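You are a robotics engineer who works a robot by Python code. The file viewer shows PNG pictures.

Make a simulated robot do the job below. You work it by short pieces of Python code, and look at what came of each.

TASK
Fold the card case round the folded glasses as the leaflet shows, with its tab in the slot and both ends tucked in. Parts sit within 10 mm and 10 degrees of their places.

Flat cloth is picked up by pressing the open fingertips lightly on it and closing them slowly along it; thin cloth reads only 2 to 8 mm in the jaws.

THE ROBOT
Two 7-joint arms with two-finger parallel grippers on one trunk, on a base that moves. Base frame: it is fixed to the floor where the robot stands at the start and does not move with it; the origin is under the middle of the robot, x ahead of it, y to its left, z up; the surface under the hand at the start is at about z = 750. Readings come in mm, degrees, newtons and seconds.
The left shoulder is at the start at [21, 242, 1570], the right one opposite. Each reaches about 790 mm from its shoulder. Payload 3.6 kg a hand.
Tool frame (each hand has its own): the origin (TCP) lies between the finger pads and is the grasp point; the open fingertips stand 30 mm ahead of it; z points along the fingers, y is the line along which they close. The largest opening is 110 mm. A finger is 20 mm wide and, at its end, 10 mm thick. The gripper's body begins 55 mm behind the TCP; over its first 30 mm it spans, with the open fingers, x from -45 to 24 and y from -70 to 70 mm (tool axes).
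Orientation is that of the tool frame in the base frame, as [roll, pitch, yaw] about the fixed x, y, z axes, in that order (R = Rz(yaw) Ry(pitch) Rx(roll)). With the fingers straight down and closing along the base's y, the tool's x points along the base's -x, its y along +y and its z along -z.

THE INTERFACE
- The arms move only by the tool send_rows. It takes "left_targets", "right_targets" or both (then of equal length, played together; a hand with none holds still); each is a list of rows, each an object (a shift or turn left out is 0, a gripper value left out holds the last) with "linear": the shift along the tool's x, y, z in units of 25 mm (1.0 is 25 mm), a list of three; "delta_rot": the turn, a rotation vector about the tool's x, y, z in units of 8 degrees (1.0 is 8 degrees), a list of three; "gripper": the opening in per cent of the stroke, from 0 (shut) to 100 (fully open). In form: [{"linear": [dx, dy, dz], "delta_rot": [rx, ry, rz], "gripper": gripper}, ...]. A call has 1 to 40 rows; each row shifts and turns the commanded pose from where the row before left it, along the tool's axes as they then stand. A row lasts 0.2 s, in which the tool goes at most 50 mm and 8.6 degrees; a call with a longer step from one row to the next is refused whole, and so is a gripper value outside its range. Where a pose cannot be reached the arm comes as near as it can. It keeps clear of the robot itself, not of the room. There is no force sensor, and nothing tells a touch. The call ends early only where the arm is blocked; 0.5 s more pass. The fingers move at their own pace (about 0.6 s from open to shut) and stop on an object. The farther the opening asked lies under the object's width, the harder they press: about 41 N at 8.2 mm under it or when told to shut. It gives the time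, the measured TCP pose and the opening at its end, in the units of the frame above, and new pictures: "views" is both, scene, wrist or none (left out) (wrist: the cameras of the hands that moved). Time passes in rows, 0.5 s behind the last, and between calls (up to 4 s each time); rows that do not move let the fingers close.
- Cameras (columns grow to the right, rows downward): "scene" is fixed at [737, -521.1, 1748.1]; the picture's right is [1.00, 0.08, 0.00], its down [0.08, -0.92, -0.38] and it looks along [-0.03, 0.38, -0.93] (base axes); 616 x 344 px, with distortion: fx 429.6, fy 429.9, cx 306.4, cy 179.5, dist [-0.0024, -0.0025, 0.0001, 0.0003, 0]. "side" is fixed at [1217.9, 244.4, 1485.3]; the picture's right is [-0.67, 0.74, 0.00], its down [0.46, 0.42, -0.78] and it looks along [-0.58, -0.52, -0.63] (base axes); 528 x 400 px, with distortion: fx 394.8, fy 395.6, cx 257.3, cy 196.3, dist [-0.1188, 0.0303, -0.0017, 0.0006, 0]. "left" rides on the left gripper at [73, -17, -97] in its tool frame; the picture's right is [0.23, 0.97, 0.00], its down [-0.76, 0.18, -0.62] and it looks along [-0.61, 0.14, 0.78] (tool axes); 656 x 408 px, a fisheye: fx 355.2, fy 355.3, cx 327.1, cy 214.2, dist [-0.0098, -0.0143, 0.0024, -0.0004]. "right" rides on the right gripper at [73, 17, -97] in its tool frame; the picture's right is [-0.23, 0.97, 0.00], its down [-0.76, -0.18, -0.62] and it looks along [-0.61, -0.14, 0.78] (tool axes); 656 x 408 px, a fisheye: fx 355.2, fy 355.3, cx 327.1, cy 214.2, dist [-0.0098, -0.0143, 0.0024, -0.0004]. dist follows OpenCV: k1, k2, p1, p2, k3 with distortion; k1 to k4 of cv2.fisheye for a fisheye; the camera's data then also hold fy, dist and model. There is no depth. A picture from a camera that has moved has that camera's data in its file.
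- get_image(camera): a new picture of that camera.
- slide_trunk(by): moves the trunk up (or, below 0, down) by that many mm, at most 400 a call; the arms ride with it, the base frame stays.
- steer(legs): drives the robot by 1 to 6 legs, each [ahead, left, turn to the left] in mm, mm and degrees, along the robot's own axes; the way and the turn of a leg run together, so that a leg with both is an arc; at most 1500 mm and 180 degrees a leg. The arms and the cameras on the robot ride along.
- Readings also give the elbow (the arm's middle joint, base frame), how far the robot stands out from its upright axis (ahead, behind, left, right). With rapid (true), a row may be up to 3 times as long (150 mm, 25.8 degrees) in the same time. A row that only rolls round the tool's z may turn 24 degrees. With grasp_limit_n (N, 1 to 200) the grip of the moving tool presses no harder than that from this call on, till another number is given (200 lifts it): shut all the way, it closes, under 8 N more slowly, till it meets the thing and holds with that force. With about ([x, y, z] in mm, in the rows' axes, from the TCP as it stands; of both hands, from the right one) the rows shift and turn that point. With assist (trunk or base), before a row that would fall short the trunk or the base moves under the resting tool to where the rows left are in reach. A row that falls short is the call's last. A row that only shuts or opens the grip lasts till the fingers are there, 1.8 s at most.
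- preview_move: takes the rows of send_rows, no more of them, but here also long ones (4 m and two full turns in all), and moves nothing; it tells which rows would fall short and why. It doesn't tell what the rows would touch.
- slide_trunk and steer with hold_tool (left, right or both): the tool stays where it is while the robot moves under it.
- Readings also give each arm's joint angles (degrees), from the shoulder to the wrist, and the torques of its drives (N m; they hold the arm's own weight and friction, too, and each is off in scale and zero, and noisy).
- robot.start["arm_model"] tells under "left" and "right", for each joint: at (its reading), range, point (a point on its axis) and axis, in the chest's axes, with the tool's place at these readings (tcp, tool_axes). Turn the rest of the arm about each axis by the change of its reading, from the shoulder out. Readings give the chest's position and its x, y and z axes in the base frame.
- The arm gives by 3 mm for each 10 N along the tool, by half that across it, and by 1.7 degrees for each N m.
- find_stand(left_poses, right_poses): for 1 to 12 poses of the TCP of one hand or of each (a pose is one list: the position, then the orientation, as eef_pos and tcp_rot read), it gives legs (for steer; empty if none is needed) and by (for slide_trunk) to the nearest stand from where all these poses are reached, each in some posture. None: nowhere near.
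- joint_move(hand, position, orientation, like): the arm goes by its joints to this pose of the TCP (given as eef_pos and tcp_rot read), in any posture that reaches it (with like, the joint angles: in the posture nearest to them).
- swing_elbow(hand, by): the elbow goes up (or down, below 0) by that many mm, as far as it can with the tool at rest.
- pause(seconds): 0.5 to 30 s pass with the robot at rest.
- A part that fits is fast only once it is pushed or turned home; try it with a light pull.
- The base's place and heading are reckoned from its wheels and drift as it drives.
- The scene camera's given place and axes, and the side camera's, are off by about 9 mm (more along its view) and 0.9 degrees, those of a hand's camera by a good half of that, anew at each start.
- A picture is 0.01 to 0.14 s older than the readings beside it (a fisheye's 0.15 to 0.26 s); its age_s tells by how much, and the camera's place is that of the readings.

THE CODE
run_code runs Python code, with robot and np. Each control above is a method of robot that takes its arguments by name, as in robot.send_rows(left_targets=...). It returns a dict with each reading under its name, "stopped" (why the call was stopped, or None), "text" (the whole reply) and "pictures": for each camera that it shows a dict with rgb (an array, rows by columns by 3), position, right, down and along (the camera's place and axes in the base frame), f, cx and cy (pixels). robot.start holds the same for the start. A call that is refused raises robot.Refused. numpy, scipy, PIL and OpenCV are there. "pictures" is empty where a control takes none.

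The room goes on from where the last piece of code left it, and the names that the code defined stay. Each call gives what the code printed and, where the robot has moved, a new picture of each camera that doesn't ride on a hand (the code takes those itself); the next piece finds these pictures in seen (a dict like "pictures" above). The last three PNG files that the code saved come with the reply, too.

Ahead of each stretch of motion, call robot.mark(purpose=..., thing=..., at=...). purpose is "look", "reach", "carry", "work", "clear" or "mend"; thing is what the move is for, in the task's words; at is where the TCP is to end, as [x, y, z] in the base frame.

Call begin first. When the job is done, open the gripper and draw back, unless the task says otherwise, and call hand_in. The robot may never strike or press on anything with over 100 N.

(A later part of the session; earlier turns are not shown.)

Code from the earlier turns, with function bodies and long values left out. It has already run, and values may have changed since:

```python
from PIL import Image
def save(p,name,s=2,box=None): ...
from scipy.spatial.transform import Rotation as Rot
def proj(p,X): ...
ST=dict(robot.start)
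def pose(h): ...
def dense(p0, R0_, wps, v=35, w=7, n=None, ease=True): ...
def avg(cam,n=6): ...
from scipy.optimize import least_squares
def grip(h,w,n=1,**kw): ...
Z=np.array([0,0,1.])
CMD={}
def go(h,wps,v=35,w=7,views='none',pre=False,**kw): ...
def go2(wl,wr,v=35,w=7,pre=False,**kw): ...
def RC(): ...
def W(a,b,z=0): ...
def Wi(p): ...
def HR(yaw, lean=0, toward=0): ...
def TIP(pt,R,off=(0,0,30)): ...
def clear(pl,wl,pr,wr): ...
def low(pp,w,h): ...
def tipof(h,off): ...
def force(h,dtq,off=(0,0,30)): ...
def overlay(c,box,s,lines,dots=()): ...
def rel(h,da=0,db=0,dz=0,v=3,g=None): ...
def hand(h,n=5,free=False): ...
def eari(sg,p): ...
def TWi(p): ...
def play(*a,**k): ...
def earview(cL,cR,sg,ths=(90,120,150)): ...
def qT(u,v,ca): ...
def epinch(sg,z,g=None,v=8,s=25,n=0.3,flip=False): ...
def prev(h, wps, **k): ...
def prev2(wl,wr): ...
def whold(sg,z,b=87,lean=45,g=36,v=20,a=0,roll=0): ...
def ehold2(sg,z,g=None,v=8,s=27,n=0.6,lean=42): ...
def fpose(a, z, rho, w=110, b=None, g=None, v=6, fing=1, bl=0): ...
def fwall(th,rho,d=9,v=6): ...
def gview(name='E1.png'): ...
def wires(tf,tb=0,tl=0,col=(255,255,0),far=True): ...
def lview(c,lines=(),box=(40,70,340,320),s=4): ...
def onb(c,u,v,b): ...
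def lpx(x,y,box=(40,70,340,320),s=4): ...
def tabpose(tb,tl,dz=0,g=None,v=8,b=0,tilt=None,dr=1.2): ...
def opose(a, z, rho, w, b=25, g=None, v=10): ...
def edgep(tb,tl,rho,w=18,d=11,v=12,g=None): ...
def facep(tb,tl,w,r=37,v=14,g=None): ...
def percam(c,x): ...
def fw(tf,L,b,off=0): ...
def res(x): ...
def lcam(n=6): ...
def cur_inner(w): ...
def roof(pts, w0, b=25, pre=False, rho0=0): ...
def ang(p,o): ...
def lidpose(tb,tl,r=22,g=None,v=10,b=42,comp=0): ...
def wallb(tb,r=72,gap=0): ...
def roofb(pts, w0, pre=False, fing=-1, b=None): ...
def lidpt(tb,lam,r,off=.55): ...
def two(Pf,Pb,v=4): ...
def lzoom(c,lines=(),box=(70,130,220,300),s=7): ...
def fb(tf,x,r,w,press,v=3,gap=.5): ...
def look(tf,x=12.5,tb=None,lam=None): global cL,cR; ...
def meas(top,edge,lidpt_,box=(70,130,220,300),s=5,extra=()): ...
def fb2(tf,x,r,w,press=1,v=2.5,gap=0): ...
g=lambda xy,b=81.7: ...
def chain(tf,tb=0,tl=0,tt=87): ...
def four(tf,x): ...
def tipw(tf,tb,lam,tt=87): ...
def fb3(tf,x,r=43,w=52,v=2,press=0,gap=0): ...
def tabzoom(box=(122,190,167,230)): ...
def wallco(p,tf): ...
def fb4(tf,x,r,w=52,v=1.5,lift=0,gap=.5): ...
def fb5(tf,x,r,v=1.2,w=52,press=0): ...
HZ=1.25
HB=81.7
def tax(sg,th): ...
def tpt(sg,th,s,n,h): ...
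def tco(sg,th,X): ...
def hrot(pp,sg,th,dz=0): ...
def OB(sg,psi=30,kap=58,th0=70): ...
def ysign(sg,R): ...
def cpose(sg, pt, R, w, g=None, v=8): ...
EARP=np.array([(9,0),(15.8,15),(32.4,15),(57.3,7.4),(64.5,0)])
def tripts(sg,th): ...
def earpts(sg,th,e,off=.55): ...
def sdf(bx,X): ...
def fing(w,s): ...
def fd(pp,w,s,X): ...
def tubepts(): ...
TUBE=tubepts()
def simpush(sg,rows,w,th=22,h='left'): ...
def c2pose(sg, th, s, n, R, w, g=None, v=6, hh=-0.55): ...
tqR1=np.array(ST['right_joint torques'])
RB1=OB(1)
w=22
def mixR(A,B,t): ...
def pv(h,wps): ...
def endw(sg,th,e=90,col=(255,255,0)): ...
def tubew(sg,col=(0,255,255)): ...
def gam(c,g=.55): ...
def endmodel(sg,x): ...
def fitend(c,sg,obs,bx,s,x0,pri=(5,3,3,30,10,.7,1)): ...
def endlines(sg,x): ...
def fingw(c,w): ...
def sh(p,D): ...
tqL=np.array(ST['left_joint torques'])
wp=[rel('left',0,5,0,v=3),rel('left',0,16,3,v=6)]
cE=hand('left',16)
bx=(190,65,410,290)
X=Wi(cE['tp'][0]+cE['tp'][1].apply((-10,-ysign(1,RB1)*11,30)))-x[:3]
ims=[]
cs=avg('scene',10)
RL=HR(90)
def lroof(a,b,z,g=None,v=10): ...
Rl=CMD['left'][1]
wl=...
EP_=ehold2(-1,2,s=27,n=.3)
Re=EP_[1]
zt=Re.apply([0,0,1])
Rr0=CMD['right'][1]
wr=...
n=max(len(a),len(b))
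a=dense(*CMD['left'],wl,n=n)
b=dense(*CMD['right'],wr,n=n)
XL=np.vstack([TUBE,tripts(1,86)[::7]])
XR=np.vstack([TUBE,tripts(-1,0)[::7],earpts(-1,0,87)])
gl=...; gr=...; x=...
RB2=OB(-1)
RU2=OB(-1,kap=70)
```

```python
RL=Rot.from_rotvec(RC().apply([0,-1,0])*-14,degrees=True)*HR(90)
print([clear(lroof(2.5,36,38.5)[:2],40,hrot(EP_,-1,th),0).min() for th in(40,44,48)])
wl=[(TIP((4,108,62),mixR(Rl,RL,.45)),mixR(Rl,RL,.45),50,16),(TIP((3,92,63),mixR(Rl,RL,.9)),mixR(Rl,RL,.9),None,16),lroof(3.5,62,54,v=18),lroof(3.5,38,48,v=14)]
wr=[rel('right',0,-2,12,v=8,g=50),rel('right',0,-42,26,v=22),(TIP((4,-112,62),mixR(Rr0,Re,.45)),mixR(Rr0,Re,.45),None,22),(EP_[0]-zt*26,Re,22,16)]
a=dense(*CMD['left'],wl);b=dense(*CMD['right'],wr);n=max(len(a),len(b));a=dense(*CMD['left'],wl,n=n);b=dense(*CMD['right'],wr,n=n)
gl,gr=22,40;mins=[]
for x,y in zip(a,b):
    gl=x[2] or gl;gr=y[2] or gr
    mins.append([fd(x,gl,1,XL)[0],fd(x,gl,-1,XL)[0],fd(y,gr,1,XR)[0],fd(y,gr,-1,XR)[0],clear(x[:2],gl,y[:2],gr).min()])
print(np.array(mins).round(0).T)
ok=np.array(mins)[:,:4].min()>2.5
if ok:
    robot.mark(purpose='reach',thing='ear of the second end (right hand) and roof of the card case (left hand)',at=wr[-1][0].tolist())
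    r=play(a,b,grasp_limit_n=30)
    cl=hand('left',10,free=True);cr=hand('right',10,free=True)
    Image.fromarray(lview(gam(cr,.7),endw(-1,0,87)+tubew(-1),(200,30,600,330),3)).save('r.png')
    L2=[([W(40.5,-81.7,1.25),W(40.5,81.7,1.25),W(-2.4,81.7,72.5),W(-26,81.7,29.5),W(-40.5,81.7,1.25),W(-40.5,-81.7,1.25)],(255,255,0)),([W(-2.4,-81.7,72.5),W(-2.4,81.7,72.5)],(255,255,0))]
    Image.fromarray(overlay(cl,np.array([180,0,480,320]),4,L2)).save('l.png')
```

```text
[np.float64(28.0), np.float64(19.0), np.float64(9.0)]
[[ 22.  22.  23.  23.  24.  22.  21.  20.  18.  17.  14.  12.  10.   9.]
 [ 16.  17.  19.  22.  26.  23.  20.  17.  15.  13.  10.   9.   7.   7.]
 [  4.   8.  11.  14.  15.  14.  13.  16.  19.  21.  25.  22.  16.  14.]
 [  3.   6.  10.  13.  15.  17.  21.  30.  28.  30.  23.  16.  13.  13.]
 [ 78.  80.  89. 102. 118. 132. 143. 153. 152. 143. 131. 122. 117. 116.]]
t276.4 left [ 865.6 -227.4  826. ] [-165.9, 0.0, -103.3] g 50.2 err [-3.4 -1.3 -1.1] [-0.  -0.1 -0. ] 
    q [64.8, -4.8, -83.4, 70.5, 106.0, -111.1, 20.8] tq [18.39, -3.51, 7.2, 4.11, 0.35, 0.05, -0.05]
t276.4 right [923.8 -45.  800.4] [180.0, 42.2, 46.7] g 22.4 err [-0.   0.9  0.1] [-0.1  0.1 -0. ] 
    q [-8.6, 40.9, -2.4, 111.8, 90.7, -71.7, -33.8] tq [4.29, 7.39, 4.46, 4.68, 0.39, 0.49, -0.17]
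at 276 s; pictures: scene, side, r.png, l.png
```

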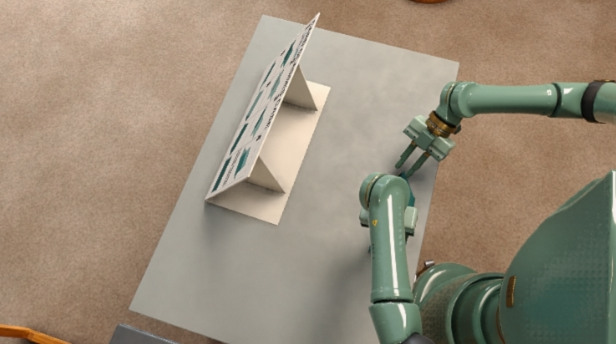

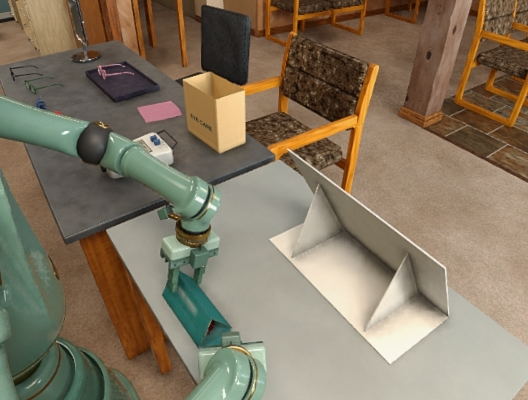

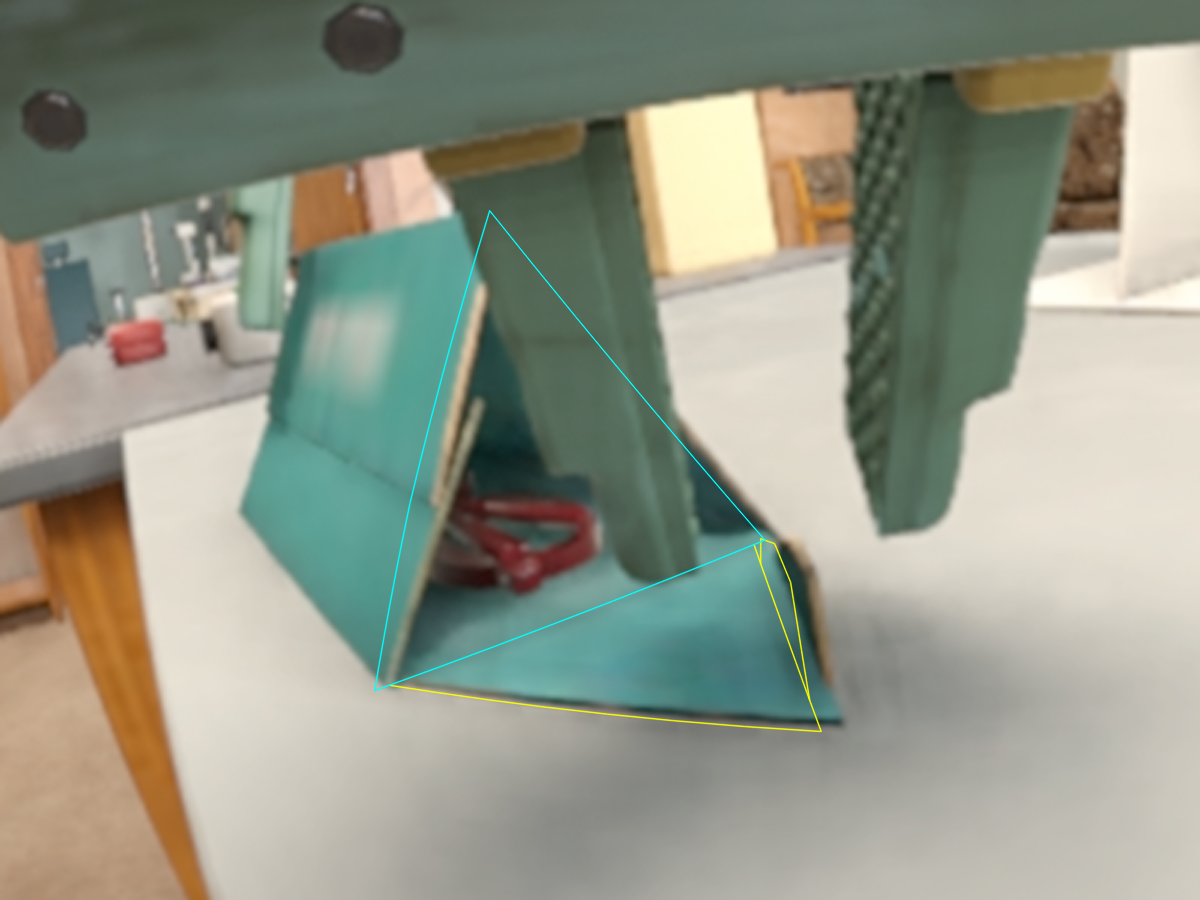

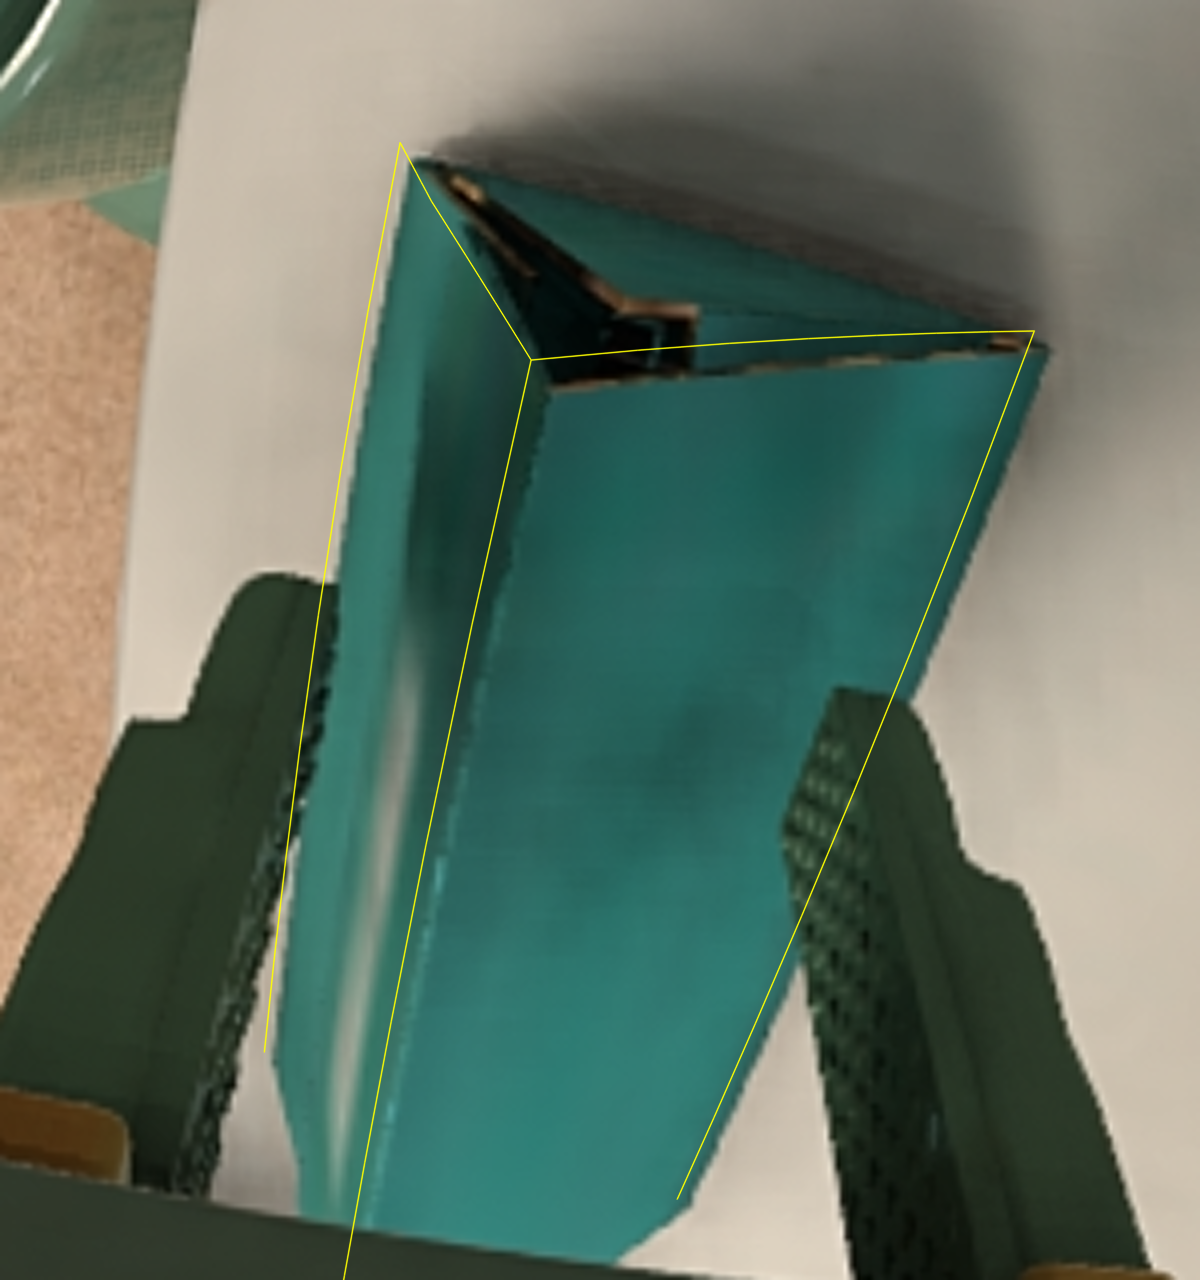

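```python
def upx(x,y,box,s): return box[0]+(x+.5)/s-.5,box[1]+(y+.5)/s-.5
def fitend2(c,sg,obs,x0,pri=(5,3,3,30,10,.7,1)):
    def res(x):
        M=endmodel(sg,x);return np.r_[np.concatenate([(proj(c,M[k])[0]-v)/.6 for k,v in obs.items()]),(x-np.array(x0))/pri]
    f=least_squares(res,x0);print('da,db,dz,th,e,no,roll',f.x.round(1),'rms',np.sqrt(np.mean(f.fun[:2*len(obs)]**2))*.6);return f.x
bx=(270,25,455,115)
Image.fromarray(overlay(gam(cl,.6),np.array(bx),8,[])).save('l.png')
B0=(180,0,480,320)
x=fitend2(cl,1,{k:upx(*v,B0,4) for k,v in dict(A=(552,391),B=(1045,348),F=(415,160),T=(620,307),top=(535,274),e0=(695,311)).items()},[0,0,0,85,92,0,0])
print(Wi(cl['position']))
```

```text
da,db,dz,th,e,no,roll [ 2.3 -2.3 -2.  84.7 92.   0.1 -0.3] rms 1.2978016854874457
[ 19.1 115.2 172.3]
at 276 s; pictures: l.png
```

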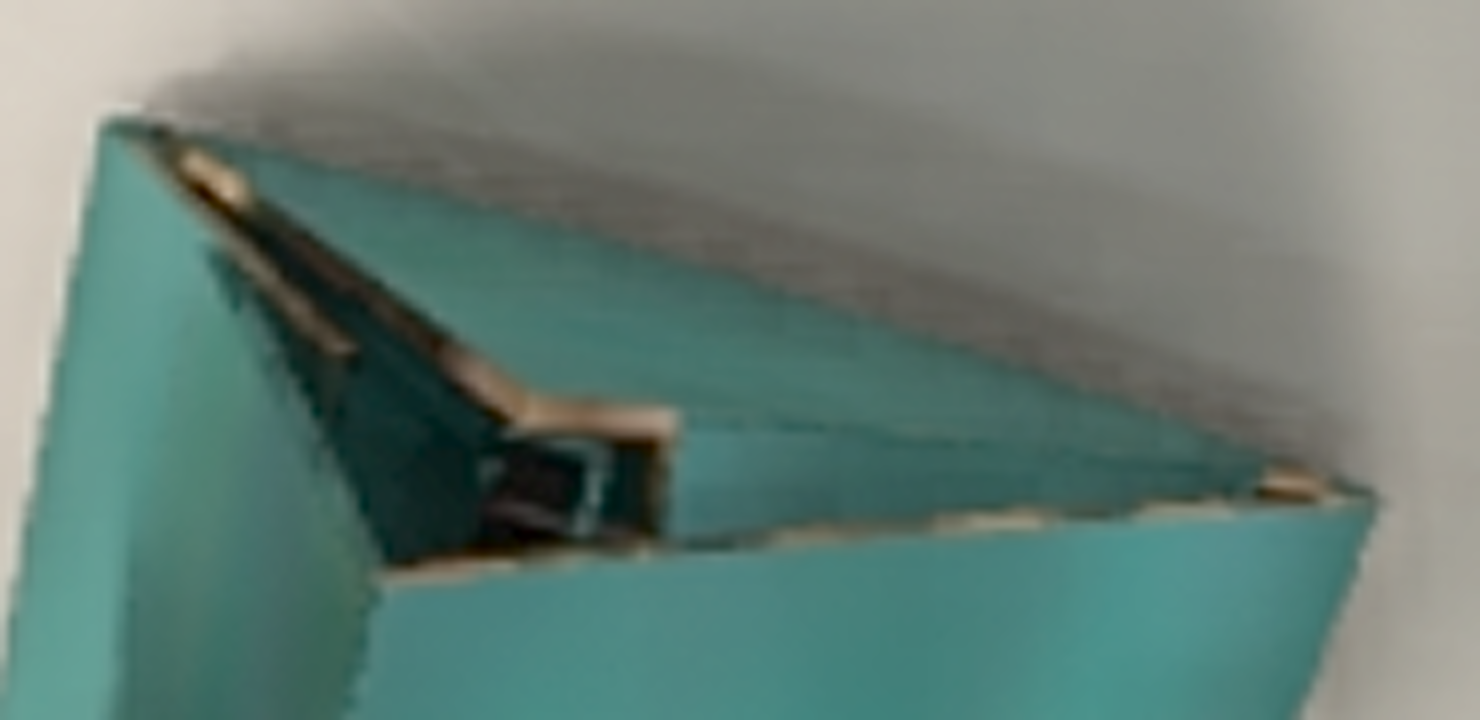

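```python
bx=(300,75,490,215)
Image.fromarray(lview(gam(cr,.8),[],bx,8)).save('r.png')
```

```text
at 276 s; pictures: r.png
```

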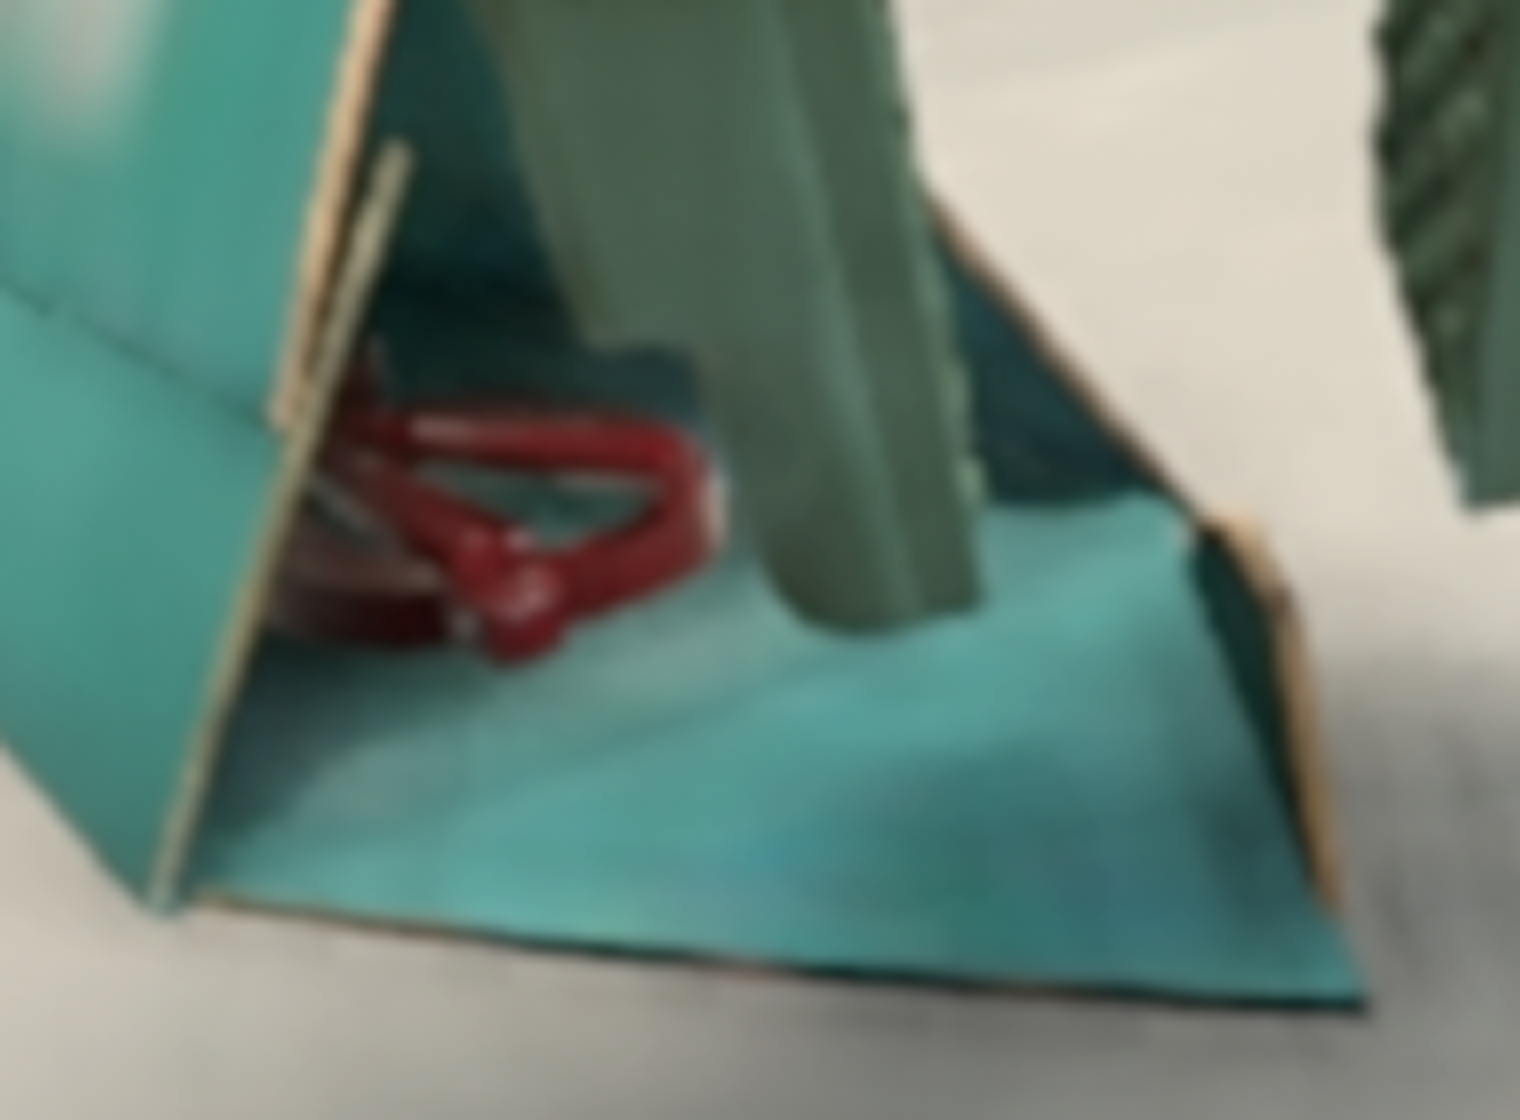

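```python
def endmodel(sg,x):
    da,db,dz,th,e,no,roll=x[:7];yaw=x[7] if len(x)>7 else 0;r,h,s,n=tax(sg,th);c_,si=np.cos(np.radians(e)),np.sin(np.radians(e));o=tpt(sg,th,0,0,0)
    M=dict(A=(-2.4,sg*HB,72.5),B=(40.5,sg*HB,HZ),F=(-40.5,sg*HB,HZ),top=(-14.4,sg*HB,43),T=o,Tb=(37.8,sg*HB,HZ),Tf=(-37.8,sg*HB,HZ),F2=(-41,-sg*HB,HZ),B2=(41,-sg*HB,HZ),A2=(-2.4,-sg*HB,73),E=(-26,sg*HB,29.5))
    for i,(a,b) in enumerate(EARP): M['e%d'%i]=o+a*s+no*n+b*(c_*n+si*h)
    Rr=Rot.from_euler('yz',[roll,yaw],degrees=True);o=np.array([0,sg*HB,30])
    return {k:W(*(Rr.apply(np.array(v,float)-o)+o+[da,db,dz])) for k,v in M.items()}
ob={k:lpx(*v,bx,8) for k,v in dict(F=(163,905),T=(1366,1005),top=(402,148),e0=(1332,905),e1=(1282,603),e2=(1245,524),E=(285,422)).items()}
ob['F2']=lpx(242,512,(200,30,600,330),3)
x=fitend2(cr,-1,ob,[0,0,0,0,87,0,0,0],pri=(5,4,2,1,10,.7,1,2));xR=x
Image.fromarray(lview(gam(cr,.8),endlines(-1,x)+fingw(cr,22.4),bx,6)).save('r.png')
M=endmodel(-1,x);print({k:eari(-1,Wi(M[k])) for k in('e0','e1','e2','e4')})
print('hand pose used - cmd',RC().inv().apply(cr['tp'][0]-CMD['right'][0]),'left',RC().inv().apply(cl['tp'][0]-CMD['left'][0]))
ob={k:upx(*v,B0,4) for k,v in dict(A=(552,391),B=(1045,348),F=(415,160),T=(620,307),top=(535,274),e0=(695,311),F2=(274,1060),B2=(690,1208)).items()}
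xL=fitend2(cl,1,ob,[0,0,0,85,92,0,0,0],pri=(5,4,2,30,10,.7,1,2))
```

```text
da,db,dz,th,e,no,roll [ 4.  -0.1 -1.1  1.3 86.6  0.2  1.1 -0.1] rms 0.8282578005174837
{'e0': array([10.6,  3.2,  1.3]), 'e1': array([17.8,  4.2, 16.1]), 'e2': array([34.4,  4.2, 15.6]), 'e4': array([66.1,  3.3, -0.3])}
hand pose used - cmd [ 0.3 -0.3  0.1] left [ 1.2  0.3 -0.3]
da,db,dz,th,e,no,roll [ 2.4 -2.1 -1.1 84.7 92.   0.  -0.2  0. ] rms 1.1534554720489123
at 276 s; pictures: r.png
```

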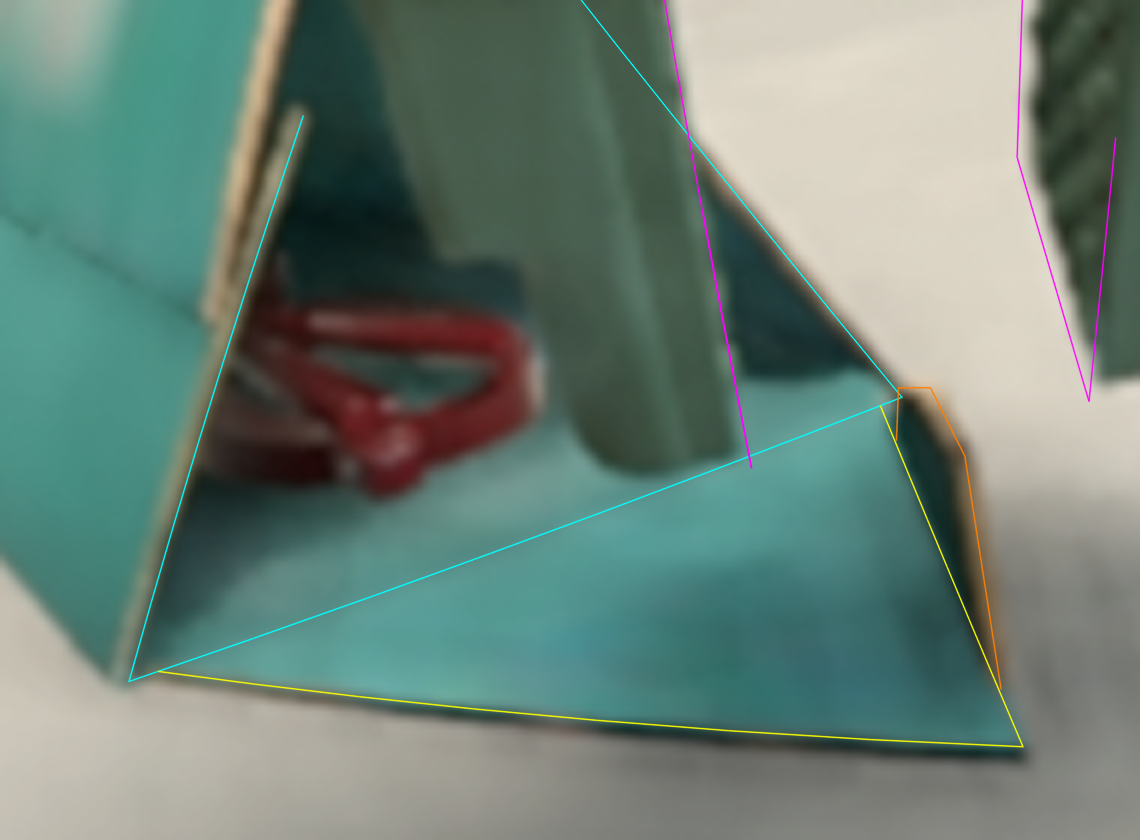

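```python
tqL1=np.array(ST['left_joint torques']);tqR2=np.array(ST['right_joint torques'])
EP2=ehold2(-1,2.5,s=28.3,n=3.6)
wl=[lroof(2.6,36,43,g=40,v=3),lroof(2.5,36,35,v=2.5)]
wr=[(EP2[0]-zt*9,Re,None,7),(EP2[0],Re,None,4)]
robot.mark(purpose='reach',thing='roof of the card case (left hand) and ear of the second end (right hand)',at=EP2[0].tolist())
r=go2(wl,wr)
wg=ST['left_gripper_width']
print('L tips',tipof('left',(0,wg/2,30)),tipof('left',(0,-wg/2,30)),force('left',np.array(ST['left_joint torques'])-tqL1),'R',eari(-1,tipof('right',(10,0,30))),force('right',np.array(ST['right_joint torques'])-tqR2))
cl2=hand('left',10);cr=hand('right',10,free=True)
bx=(270,60,520,300)
Image.fromarray(lview(gam(cr,.8),endlines(-1,xR)+fingw(cr,22.4),bx,5)).save('r.png')
Image.fromarray(overlay(gam(cl2,.6),np.array((250,0,480,130)),6,endlines(1,xL))).save('l.png')
```

```text
t278.4 left [ 869.7 -224.6  816.8] [-165.9, 0.0, -103.4] g 41.1 err [-0.7 -0.2  2.7] [-0.  -0.1 -0.1] 
    q [63.8, -5.8, -83.6, 68.5, 104.3, -110.0, 19.2] tq [13.17, -2.69, 3.41, 2.76, -0.04, 0.31, -0.04]
t278.4 right [907.3 -56.8 781.2] [180.0, 42.3, 46.8] g 22.4 err [-1.3  0.5 -0.3] [-0.2  0.2  0.1] 
    q [-4.7, 37.6, -6.2, 107.6, 87.7, -71.1, -34.9] tq [4.85, 6.77, 4.51, 4.98, 0.27, 0.55, -0.22]
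L tips [23.  36.4 32.7] [-16.8  36.5  42.7] [ 1.3  2.4 15.2] R [29.   4.9  2.3] [-1.  -0.3  0.7]
at 278 s; pictures: scene, side, r.png, l.png
```

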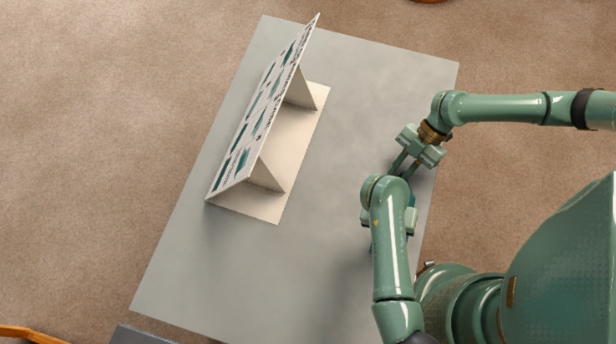

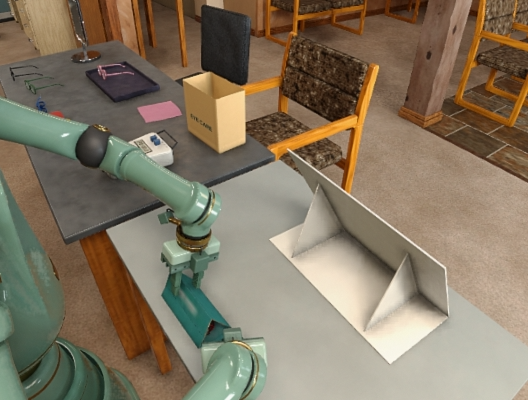

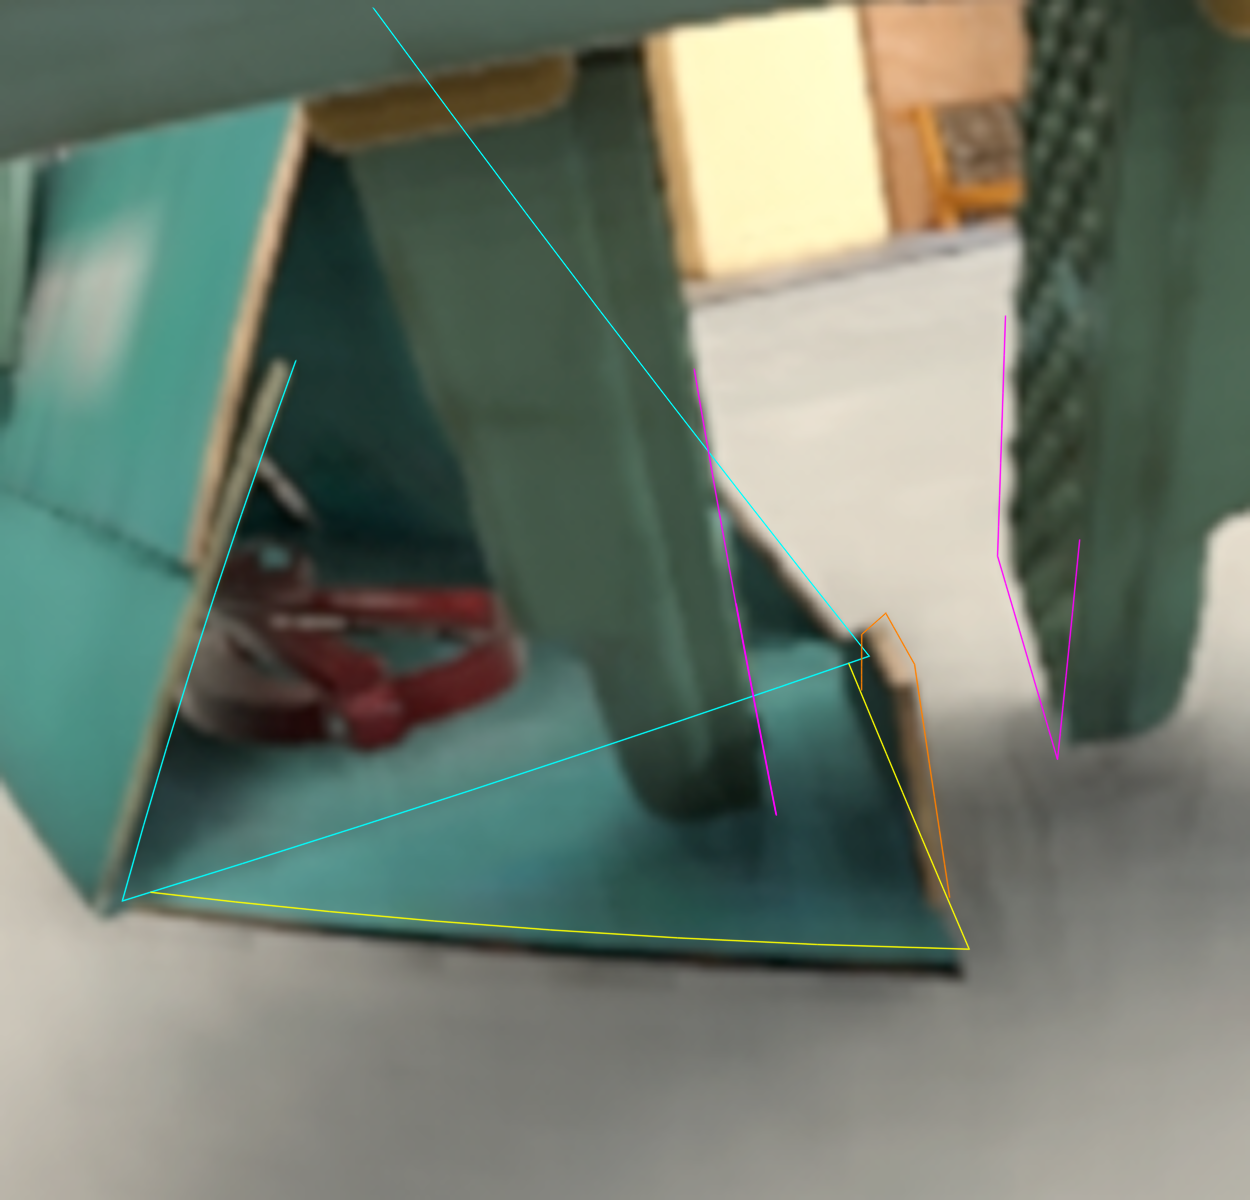

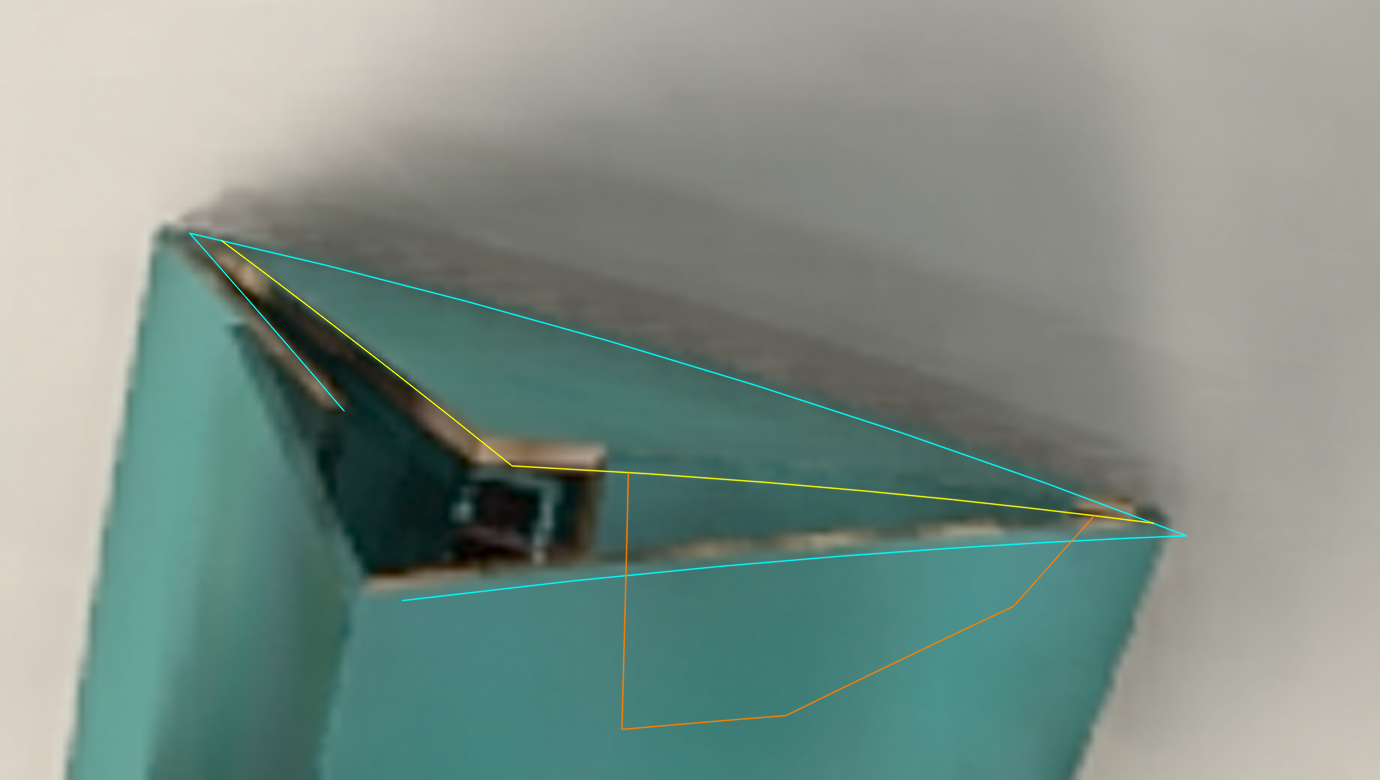

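```python
def hrot2(pp,sg,th,o=(0,0,0),dz=0):
    dR=Rot.from_rotvec(RC().apply([sg,0,0])*th,degrees=True);o=W(o[0],sg*HB+o[1],HZ+o[2])
    return (o+dR.apply(pp[0]-o)+Z*dz,dR*pp[1])
pb2=(CMD['right'][0]+RC().apply([-.5,0,0]),CMD['right'][1]);O2=(0,-.3,-1)
lift2=[(*hrot2(pb2,-1,th,O2,-.3),None,6) for th in(7,14,21,28,36,44)]
print([clear(pose('left'),41,x[:2],0).min() for x in lift2])
robot.mark(purpose='work',thing='second end of the card case: fold it up by its ear',at=lift2[-1][0].tolist())
r=grip('right',0,n=2,grasp_limit_n=40)
print(force('right',np.array(ST['right_joint torques'])-tqR2))
if ST['right_gripper_width']<3:
    r=go('right',lift2,w=5)
cr=hand('right',10)
bx=(230,30,560,320)
y=xR.copy();y[3]=44
Image.fromarray(lview(gam(cr,.8),endlines(-1,y),bx,4)).save('r.png')
```

```text
[np.float64(89.0), np.float64(77.0), np.float64(65.0), np.float64(50.0), np.float64(35.0), np.float64(18.0)]
t 279.6 stopped None
 left [869.7, -224.3, 816.7] [-166.0, 0.1, -103.3] g41.2 q[63.8, -5.7, -83.5, 68.8, 104.1, -109.8, 19.2]
 right [907.5, -57.0, 781.0] [179.8, 42.2, 47.2] g0.6 q[-4.4, 37.8, -6.4, 107.4, 88.1, -71.4, -35.1]
[-3.5  0.6  0. ]
t281.9 right [898.9 -90.  811.6] [-159.9, 2.1, 55.2] g 0.5 err [-1.8  3.1  2.1] [-0.2 -0.1  0.3] 
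    q [9.3, 28.4, -28.8, 123.4, 50.9, -119.1, 8.6] tq [7.43, 2.72, 3.42, 5.83, -0.47, 0.29, -0.08]
at 282 s; pictures: scene, side, r.png
```

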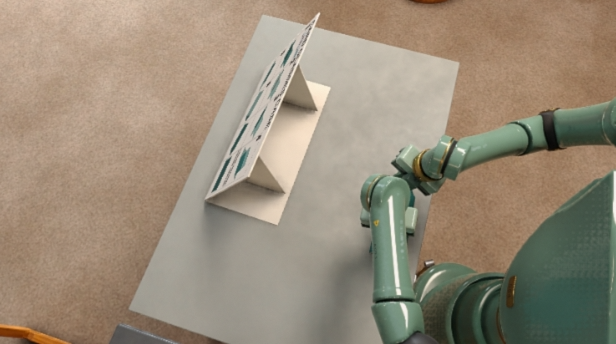

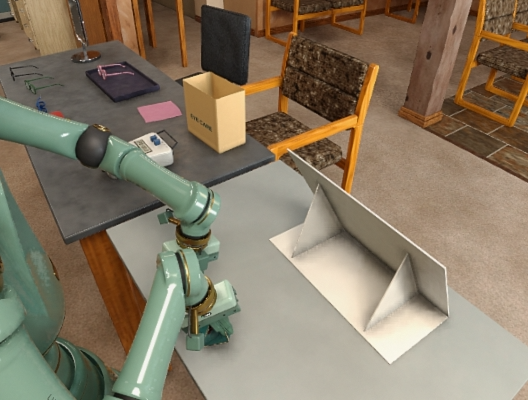

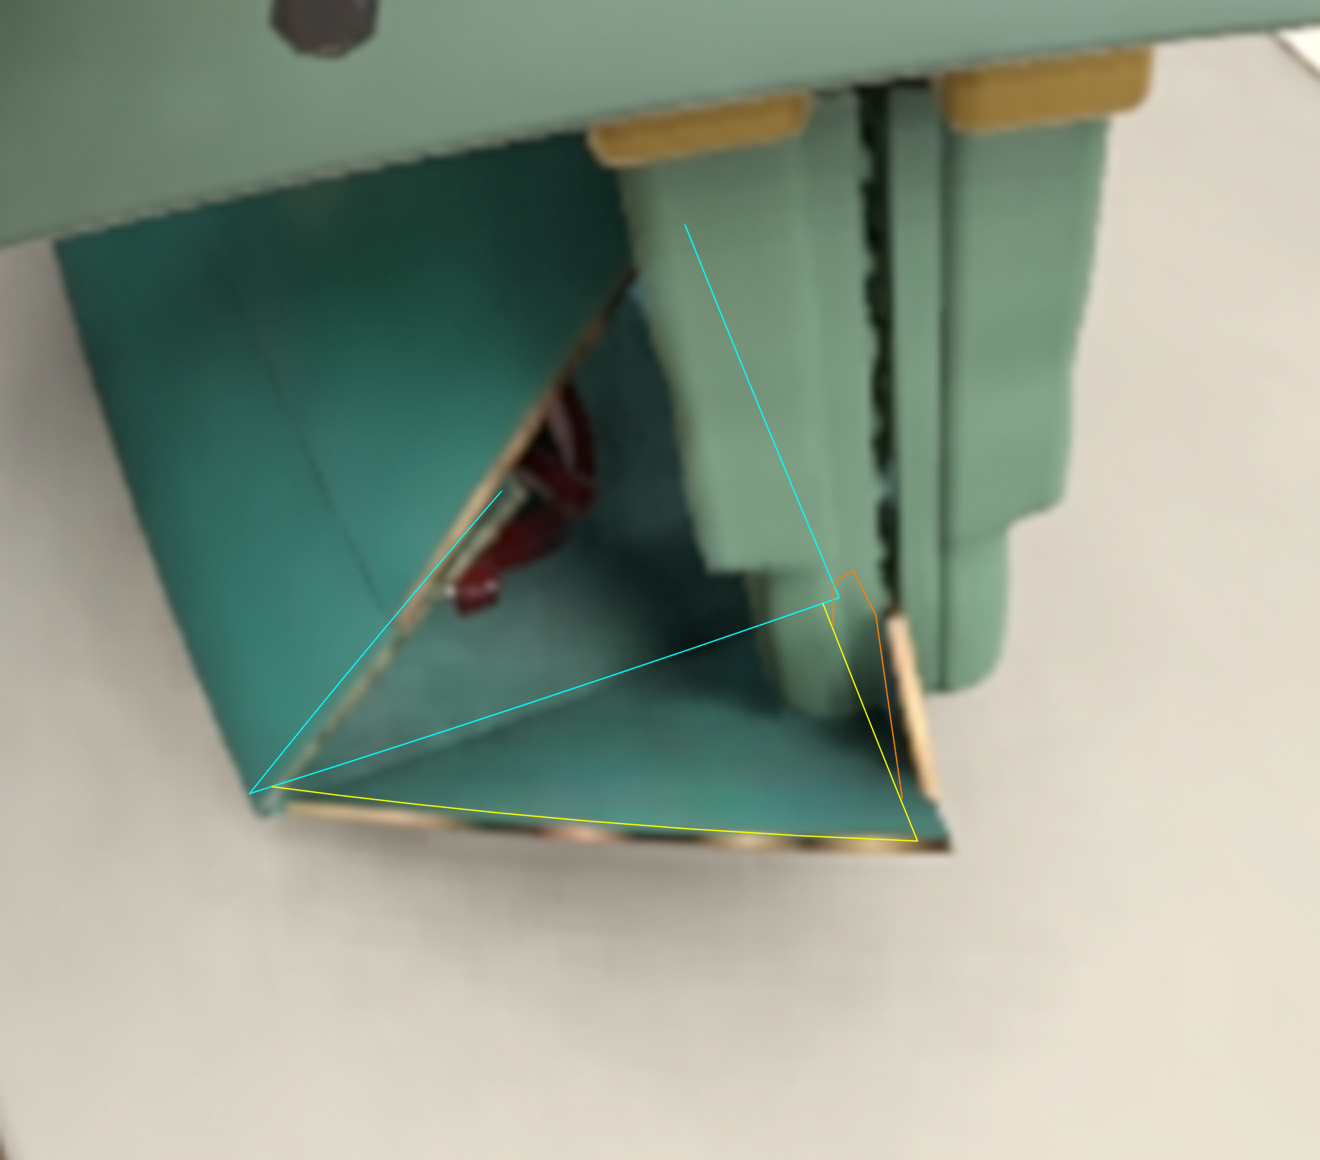

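```python
down2=[(*hrot2(pb2,-1,th,O2,-.3),None,6) for th in(34,24)]
p24=down2[-1][:2];r_,h_,s_,n_=tax(-1,24);DR=np.array([4,0,0.])
out2=[(p24[0]+RC().apply(-10*s_+5*h_),p24[1],None,10),(p24[0]+RC().apply(-34*s_+7*h_+3*n_),mixR(p24[1],RU2,.2),None,16),
      sh(cpose(-1,(-7,-158,30),mixR(p24[1],RU2,.75),w,v=16),DR),sh(cpose(-1,(-1.5,-152,16.5),RU2,w,v=10),DR)]
d1=dense(*CMD['right'],down2,w=6);d2=dense(*p24,out2,v=16,w=7)
X=np.vstack([tripts(-1,24),earpts(-1,24,90),tripts(-1,16),earpts(-1,16,90)])+DR
res_=np.array([[fd(pp,w,1,X)[0],fd(pp,w,-1,X)[0],min(low(pp,w,'right'))] for pp in d2]);print(res_.T.round(1))
if res_[:,:2].min()>1.5 and res_[:,2].min()>3:
    robot.mark(purpose='reach',thing='outside of the second end triangle, to push it shut',at=out2[-1][0].tolist())
    r=play(None,d1+[(*d1[-1][:2],22)]+d2)
    cA2=hand('right',12,free=True)
    bx=(260,90,460,290)
    Image.fromarray(lview(gam(cA2,.7),[],bx,6)).save('r.png')
    y=xR.copy();y[3]=17
    Image.fromarray(lview(gam(cA2,.7),endlines(-1,y)+fingw(cA2,22.4),bx,4)).save('r2.png')
```

```text
[[ 3.6  6.6  9.  10.7  9.6  9.8 11.3 16.5 13.7  8.7  7.7]
 [ 9.   9.9 13.1 16.5 18.5 21.1 21.5 21.9 18.7 15.7 14.8]
 [18.4 24.8 30.6 31.2 27.8 24.6 21.4 18.2 12.7  6.5  4. ]]
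t286.0 right [919.3 -20.5 790.7] [-142.2, 19.6, 114.7] g 22.1 err [-2.   0.6 -1.1] [ 0.  -0.   0.1] 
    q [-5.1, 50.8, -10.2, 105.9, 97.3, -61.8, -100.8] tq [4.94, 8.31, 5.25, 3.92, 0.23, 0.5, -0.15]
at 286 s; pictures: scene, side, r.png, r2.png
```

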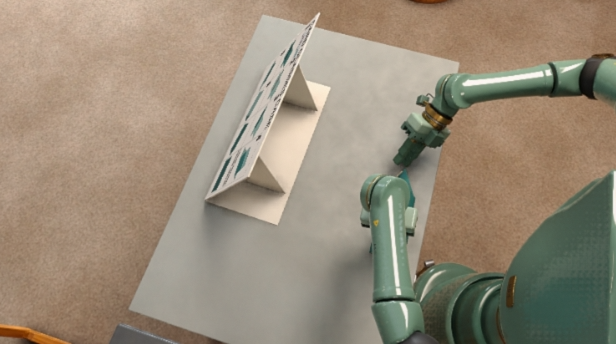

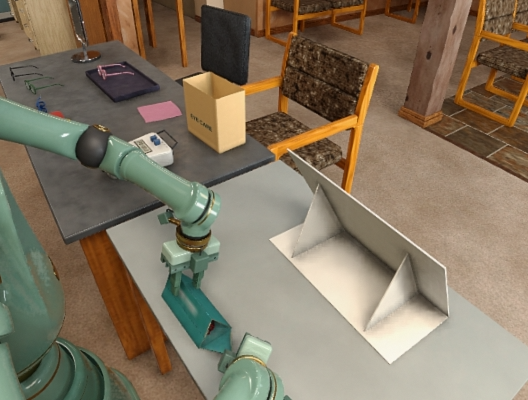

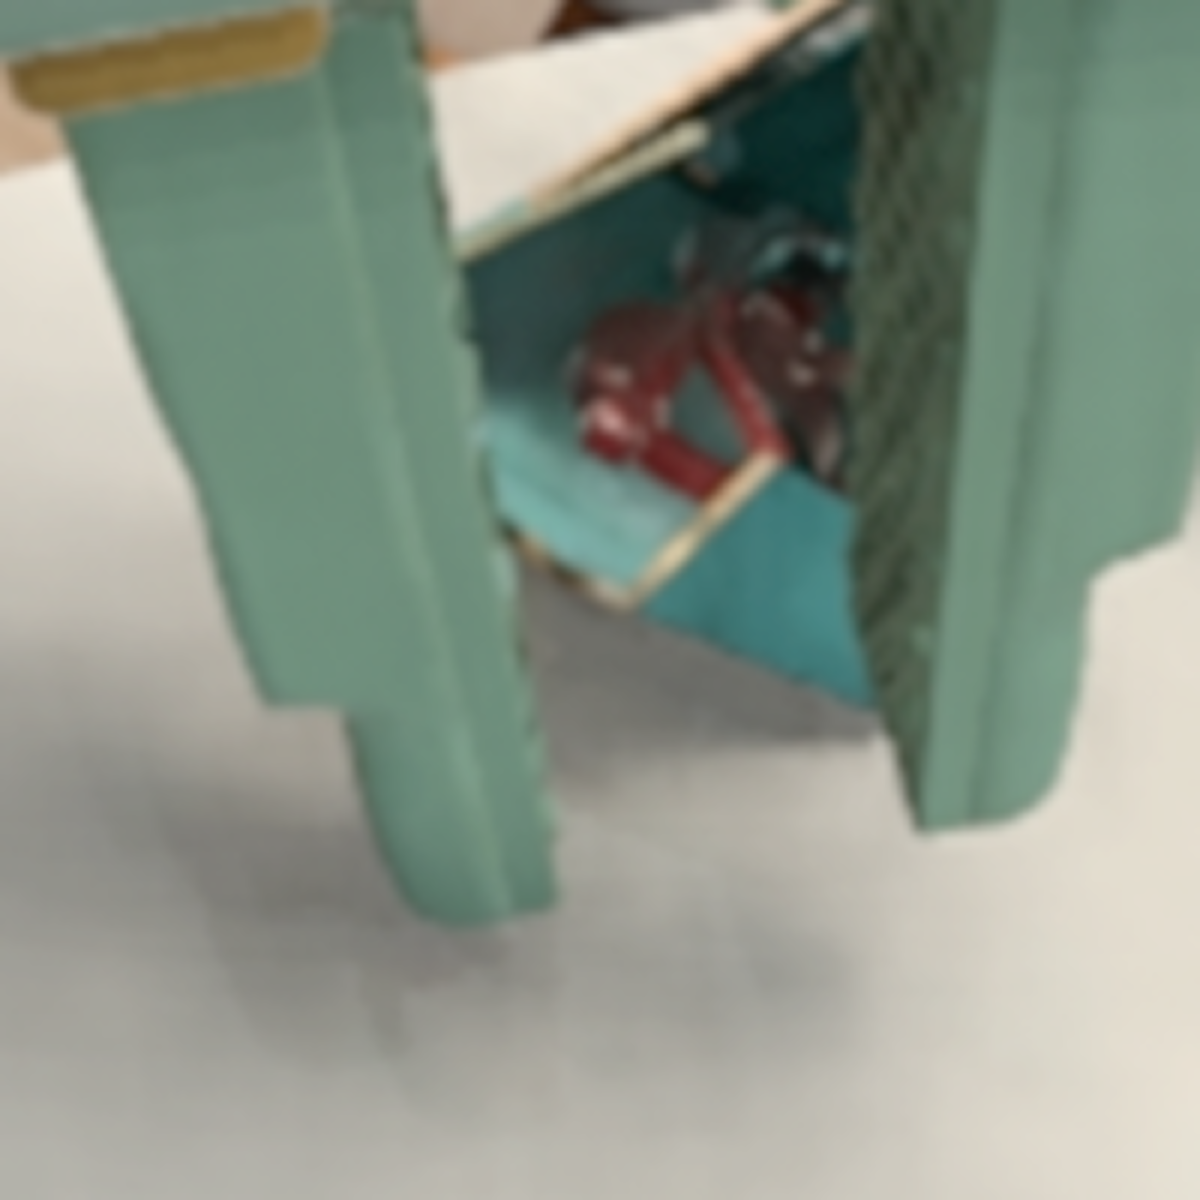

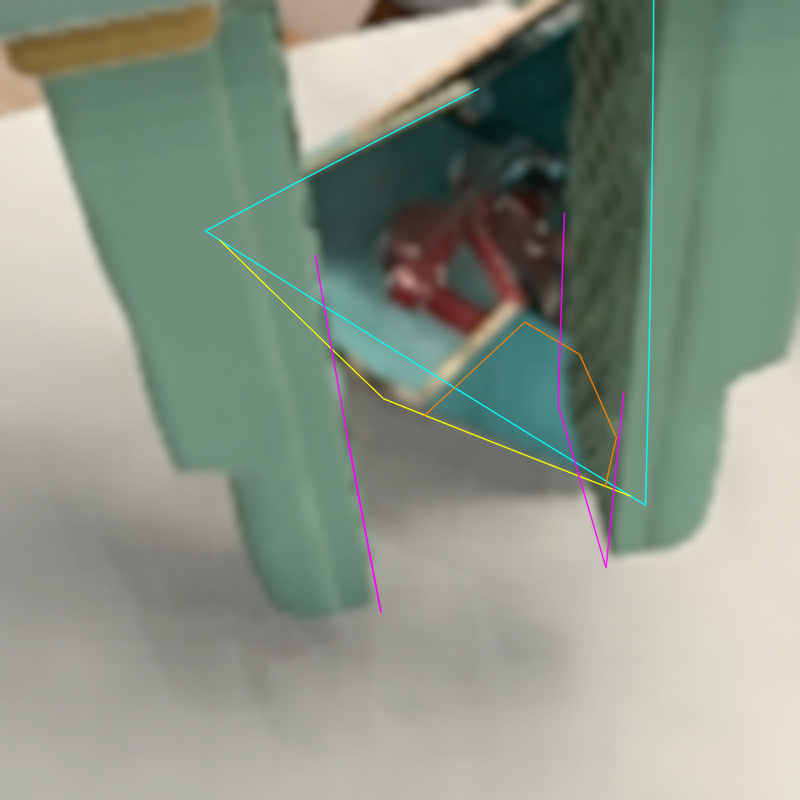

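```python
ob={k:lpx(*v,bx,6) for k,v in dict(top=(700,130),T=(556,570),e0=(622,600),e1=(772,460),E=(530,203)).items()}
x=fitend2(cA2,-1,ob,[3.5,0,-.5,18,88,0,0,0],pri=(3,1.5,1,10,5,.5,.5,.5));xA2=x
print('pose used - cmd',RC().inv().apply(cA2['tp'][0]-CMD['right'][0]))
Image.fromarray(lview(gam(cA2,.7),endlines(-1,x)+fingw(cA2,22.4),bx,5)).save('r2.png')
sc2=[cpose(-1,(-1.5,-145,16.2),RU2,w,v=7),cpose(-1,(-1.5,-138,16.2),RU2,w,v=6),cpose(-1,(-1.5,-130,20),RU2,w,v=6),cpose(-1,(-2,-121,26.5),mixR(RU2,RB2,.5),w,v=7),cpose(-1,(-2,-112,33),RB2,w,v=7),c2pose(-1,56,21,4.5,RB2,w,v=7)]
simpush(-1,sc2,w,th=x[3],h='right')
```

```text
da,db,dz,th,e,no,roll [ 2.7 -1.1 -1.9 18.9 86.3  0.1 -0.3 -0.8] rms 0.6218232215006484
pose used - cmd [ 1.  -0.3 -0.2]
C1 [  -1.5 -145.    16.2] th 18.9 f1 d 5.2 [ 0.  -0.  -0.6] | f2: tri 14.2 ear 11.0 ->90 [12.   0.5  6.5] tube 69.6 53.0 low 3.7
C1 [  -1.5 -138.    16.2] th 18.9 f1 d 1.4 [ 2.3 -3.9 -0.6] | f2: tri 13.4 ear 7.5 ->90 [16.   0.5 10.2] tube 63.3 46.0 low 3.7
C1 [  -1.5 -130.    20. ] th 25.9 f1 d 0.4 [ 4.  -6.9 -0.5] | f2: tri 12.0 ear 5.1 ->90 [20.   0.5 10.3] tube 55.3 38.1 low 7.5
C1 [  -2.  -121.    26.5] th 35.9 f1 d 0.1 [ 4.9 -8.5 -0.6] | f2: tri 11.4 ear 3.5 ->90 [22.   0.5 11.8] tube 45.8 29.6 low 12.5
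C1 [  -2. -112.   33.] th 46.9 f1 d 0.0 [ 16.2 -12.   -0.5] | f2: tri 11.6 ear 3.5 ->90 [22.   0.5 13.5] tube 36.4 22.0 low 17.6
C1 [  -2.1 -106.2   36.5] th 55.9 f1 d 0.2 [ 18.6 -13.2  -0.5] | f2: tri 11.0 ear 3.9 ->90 [21.   0.5 12.5] tube 30.6 17.0 low 21.1
at 286 s; pictures: r2.png
```

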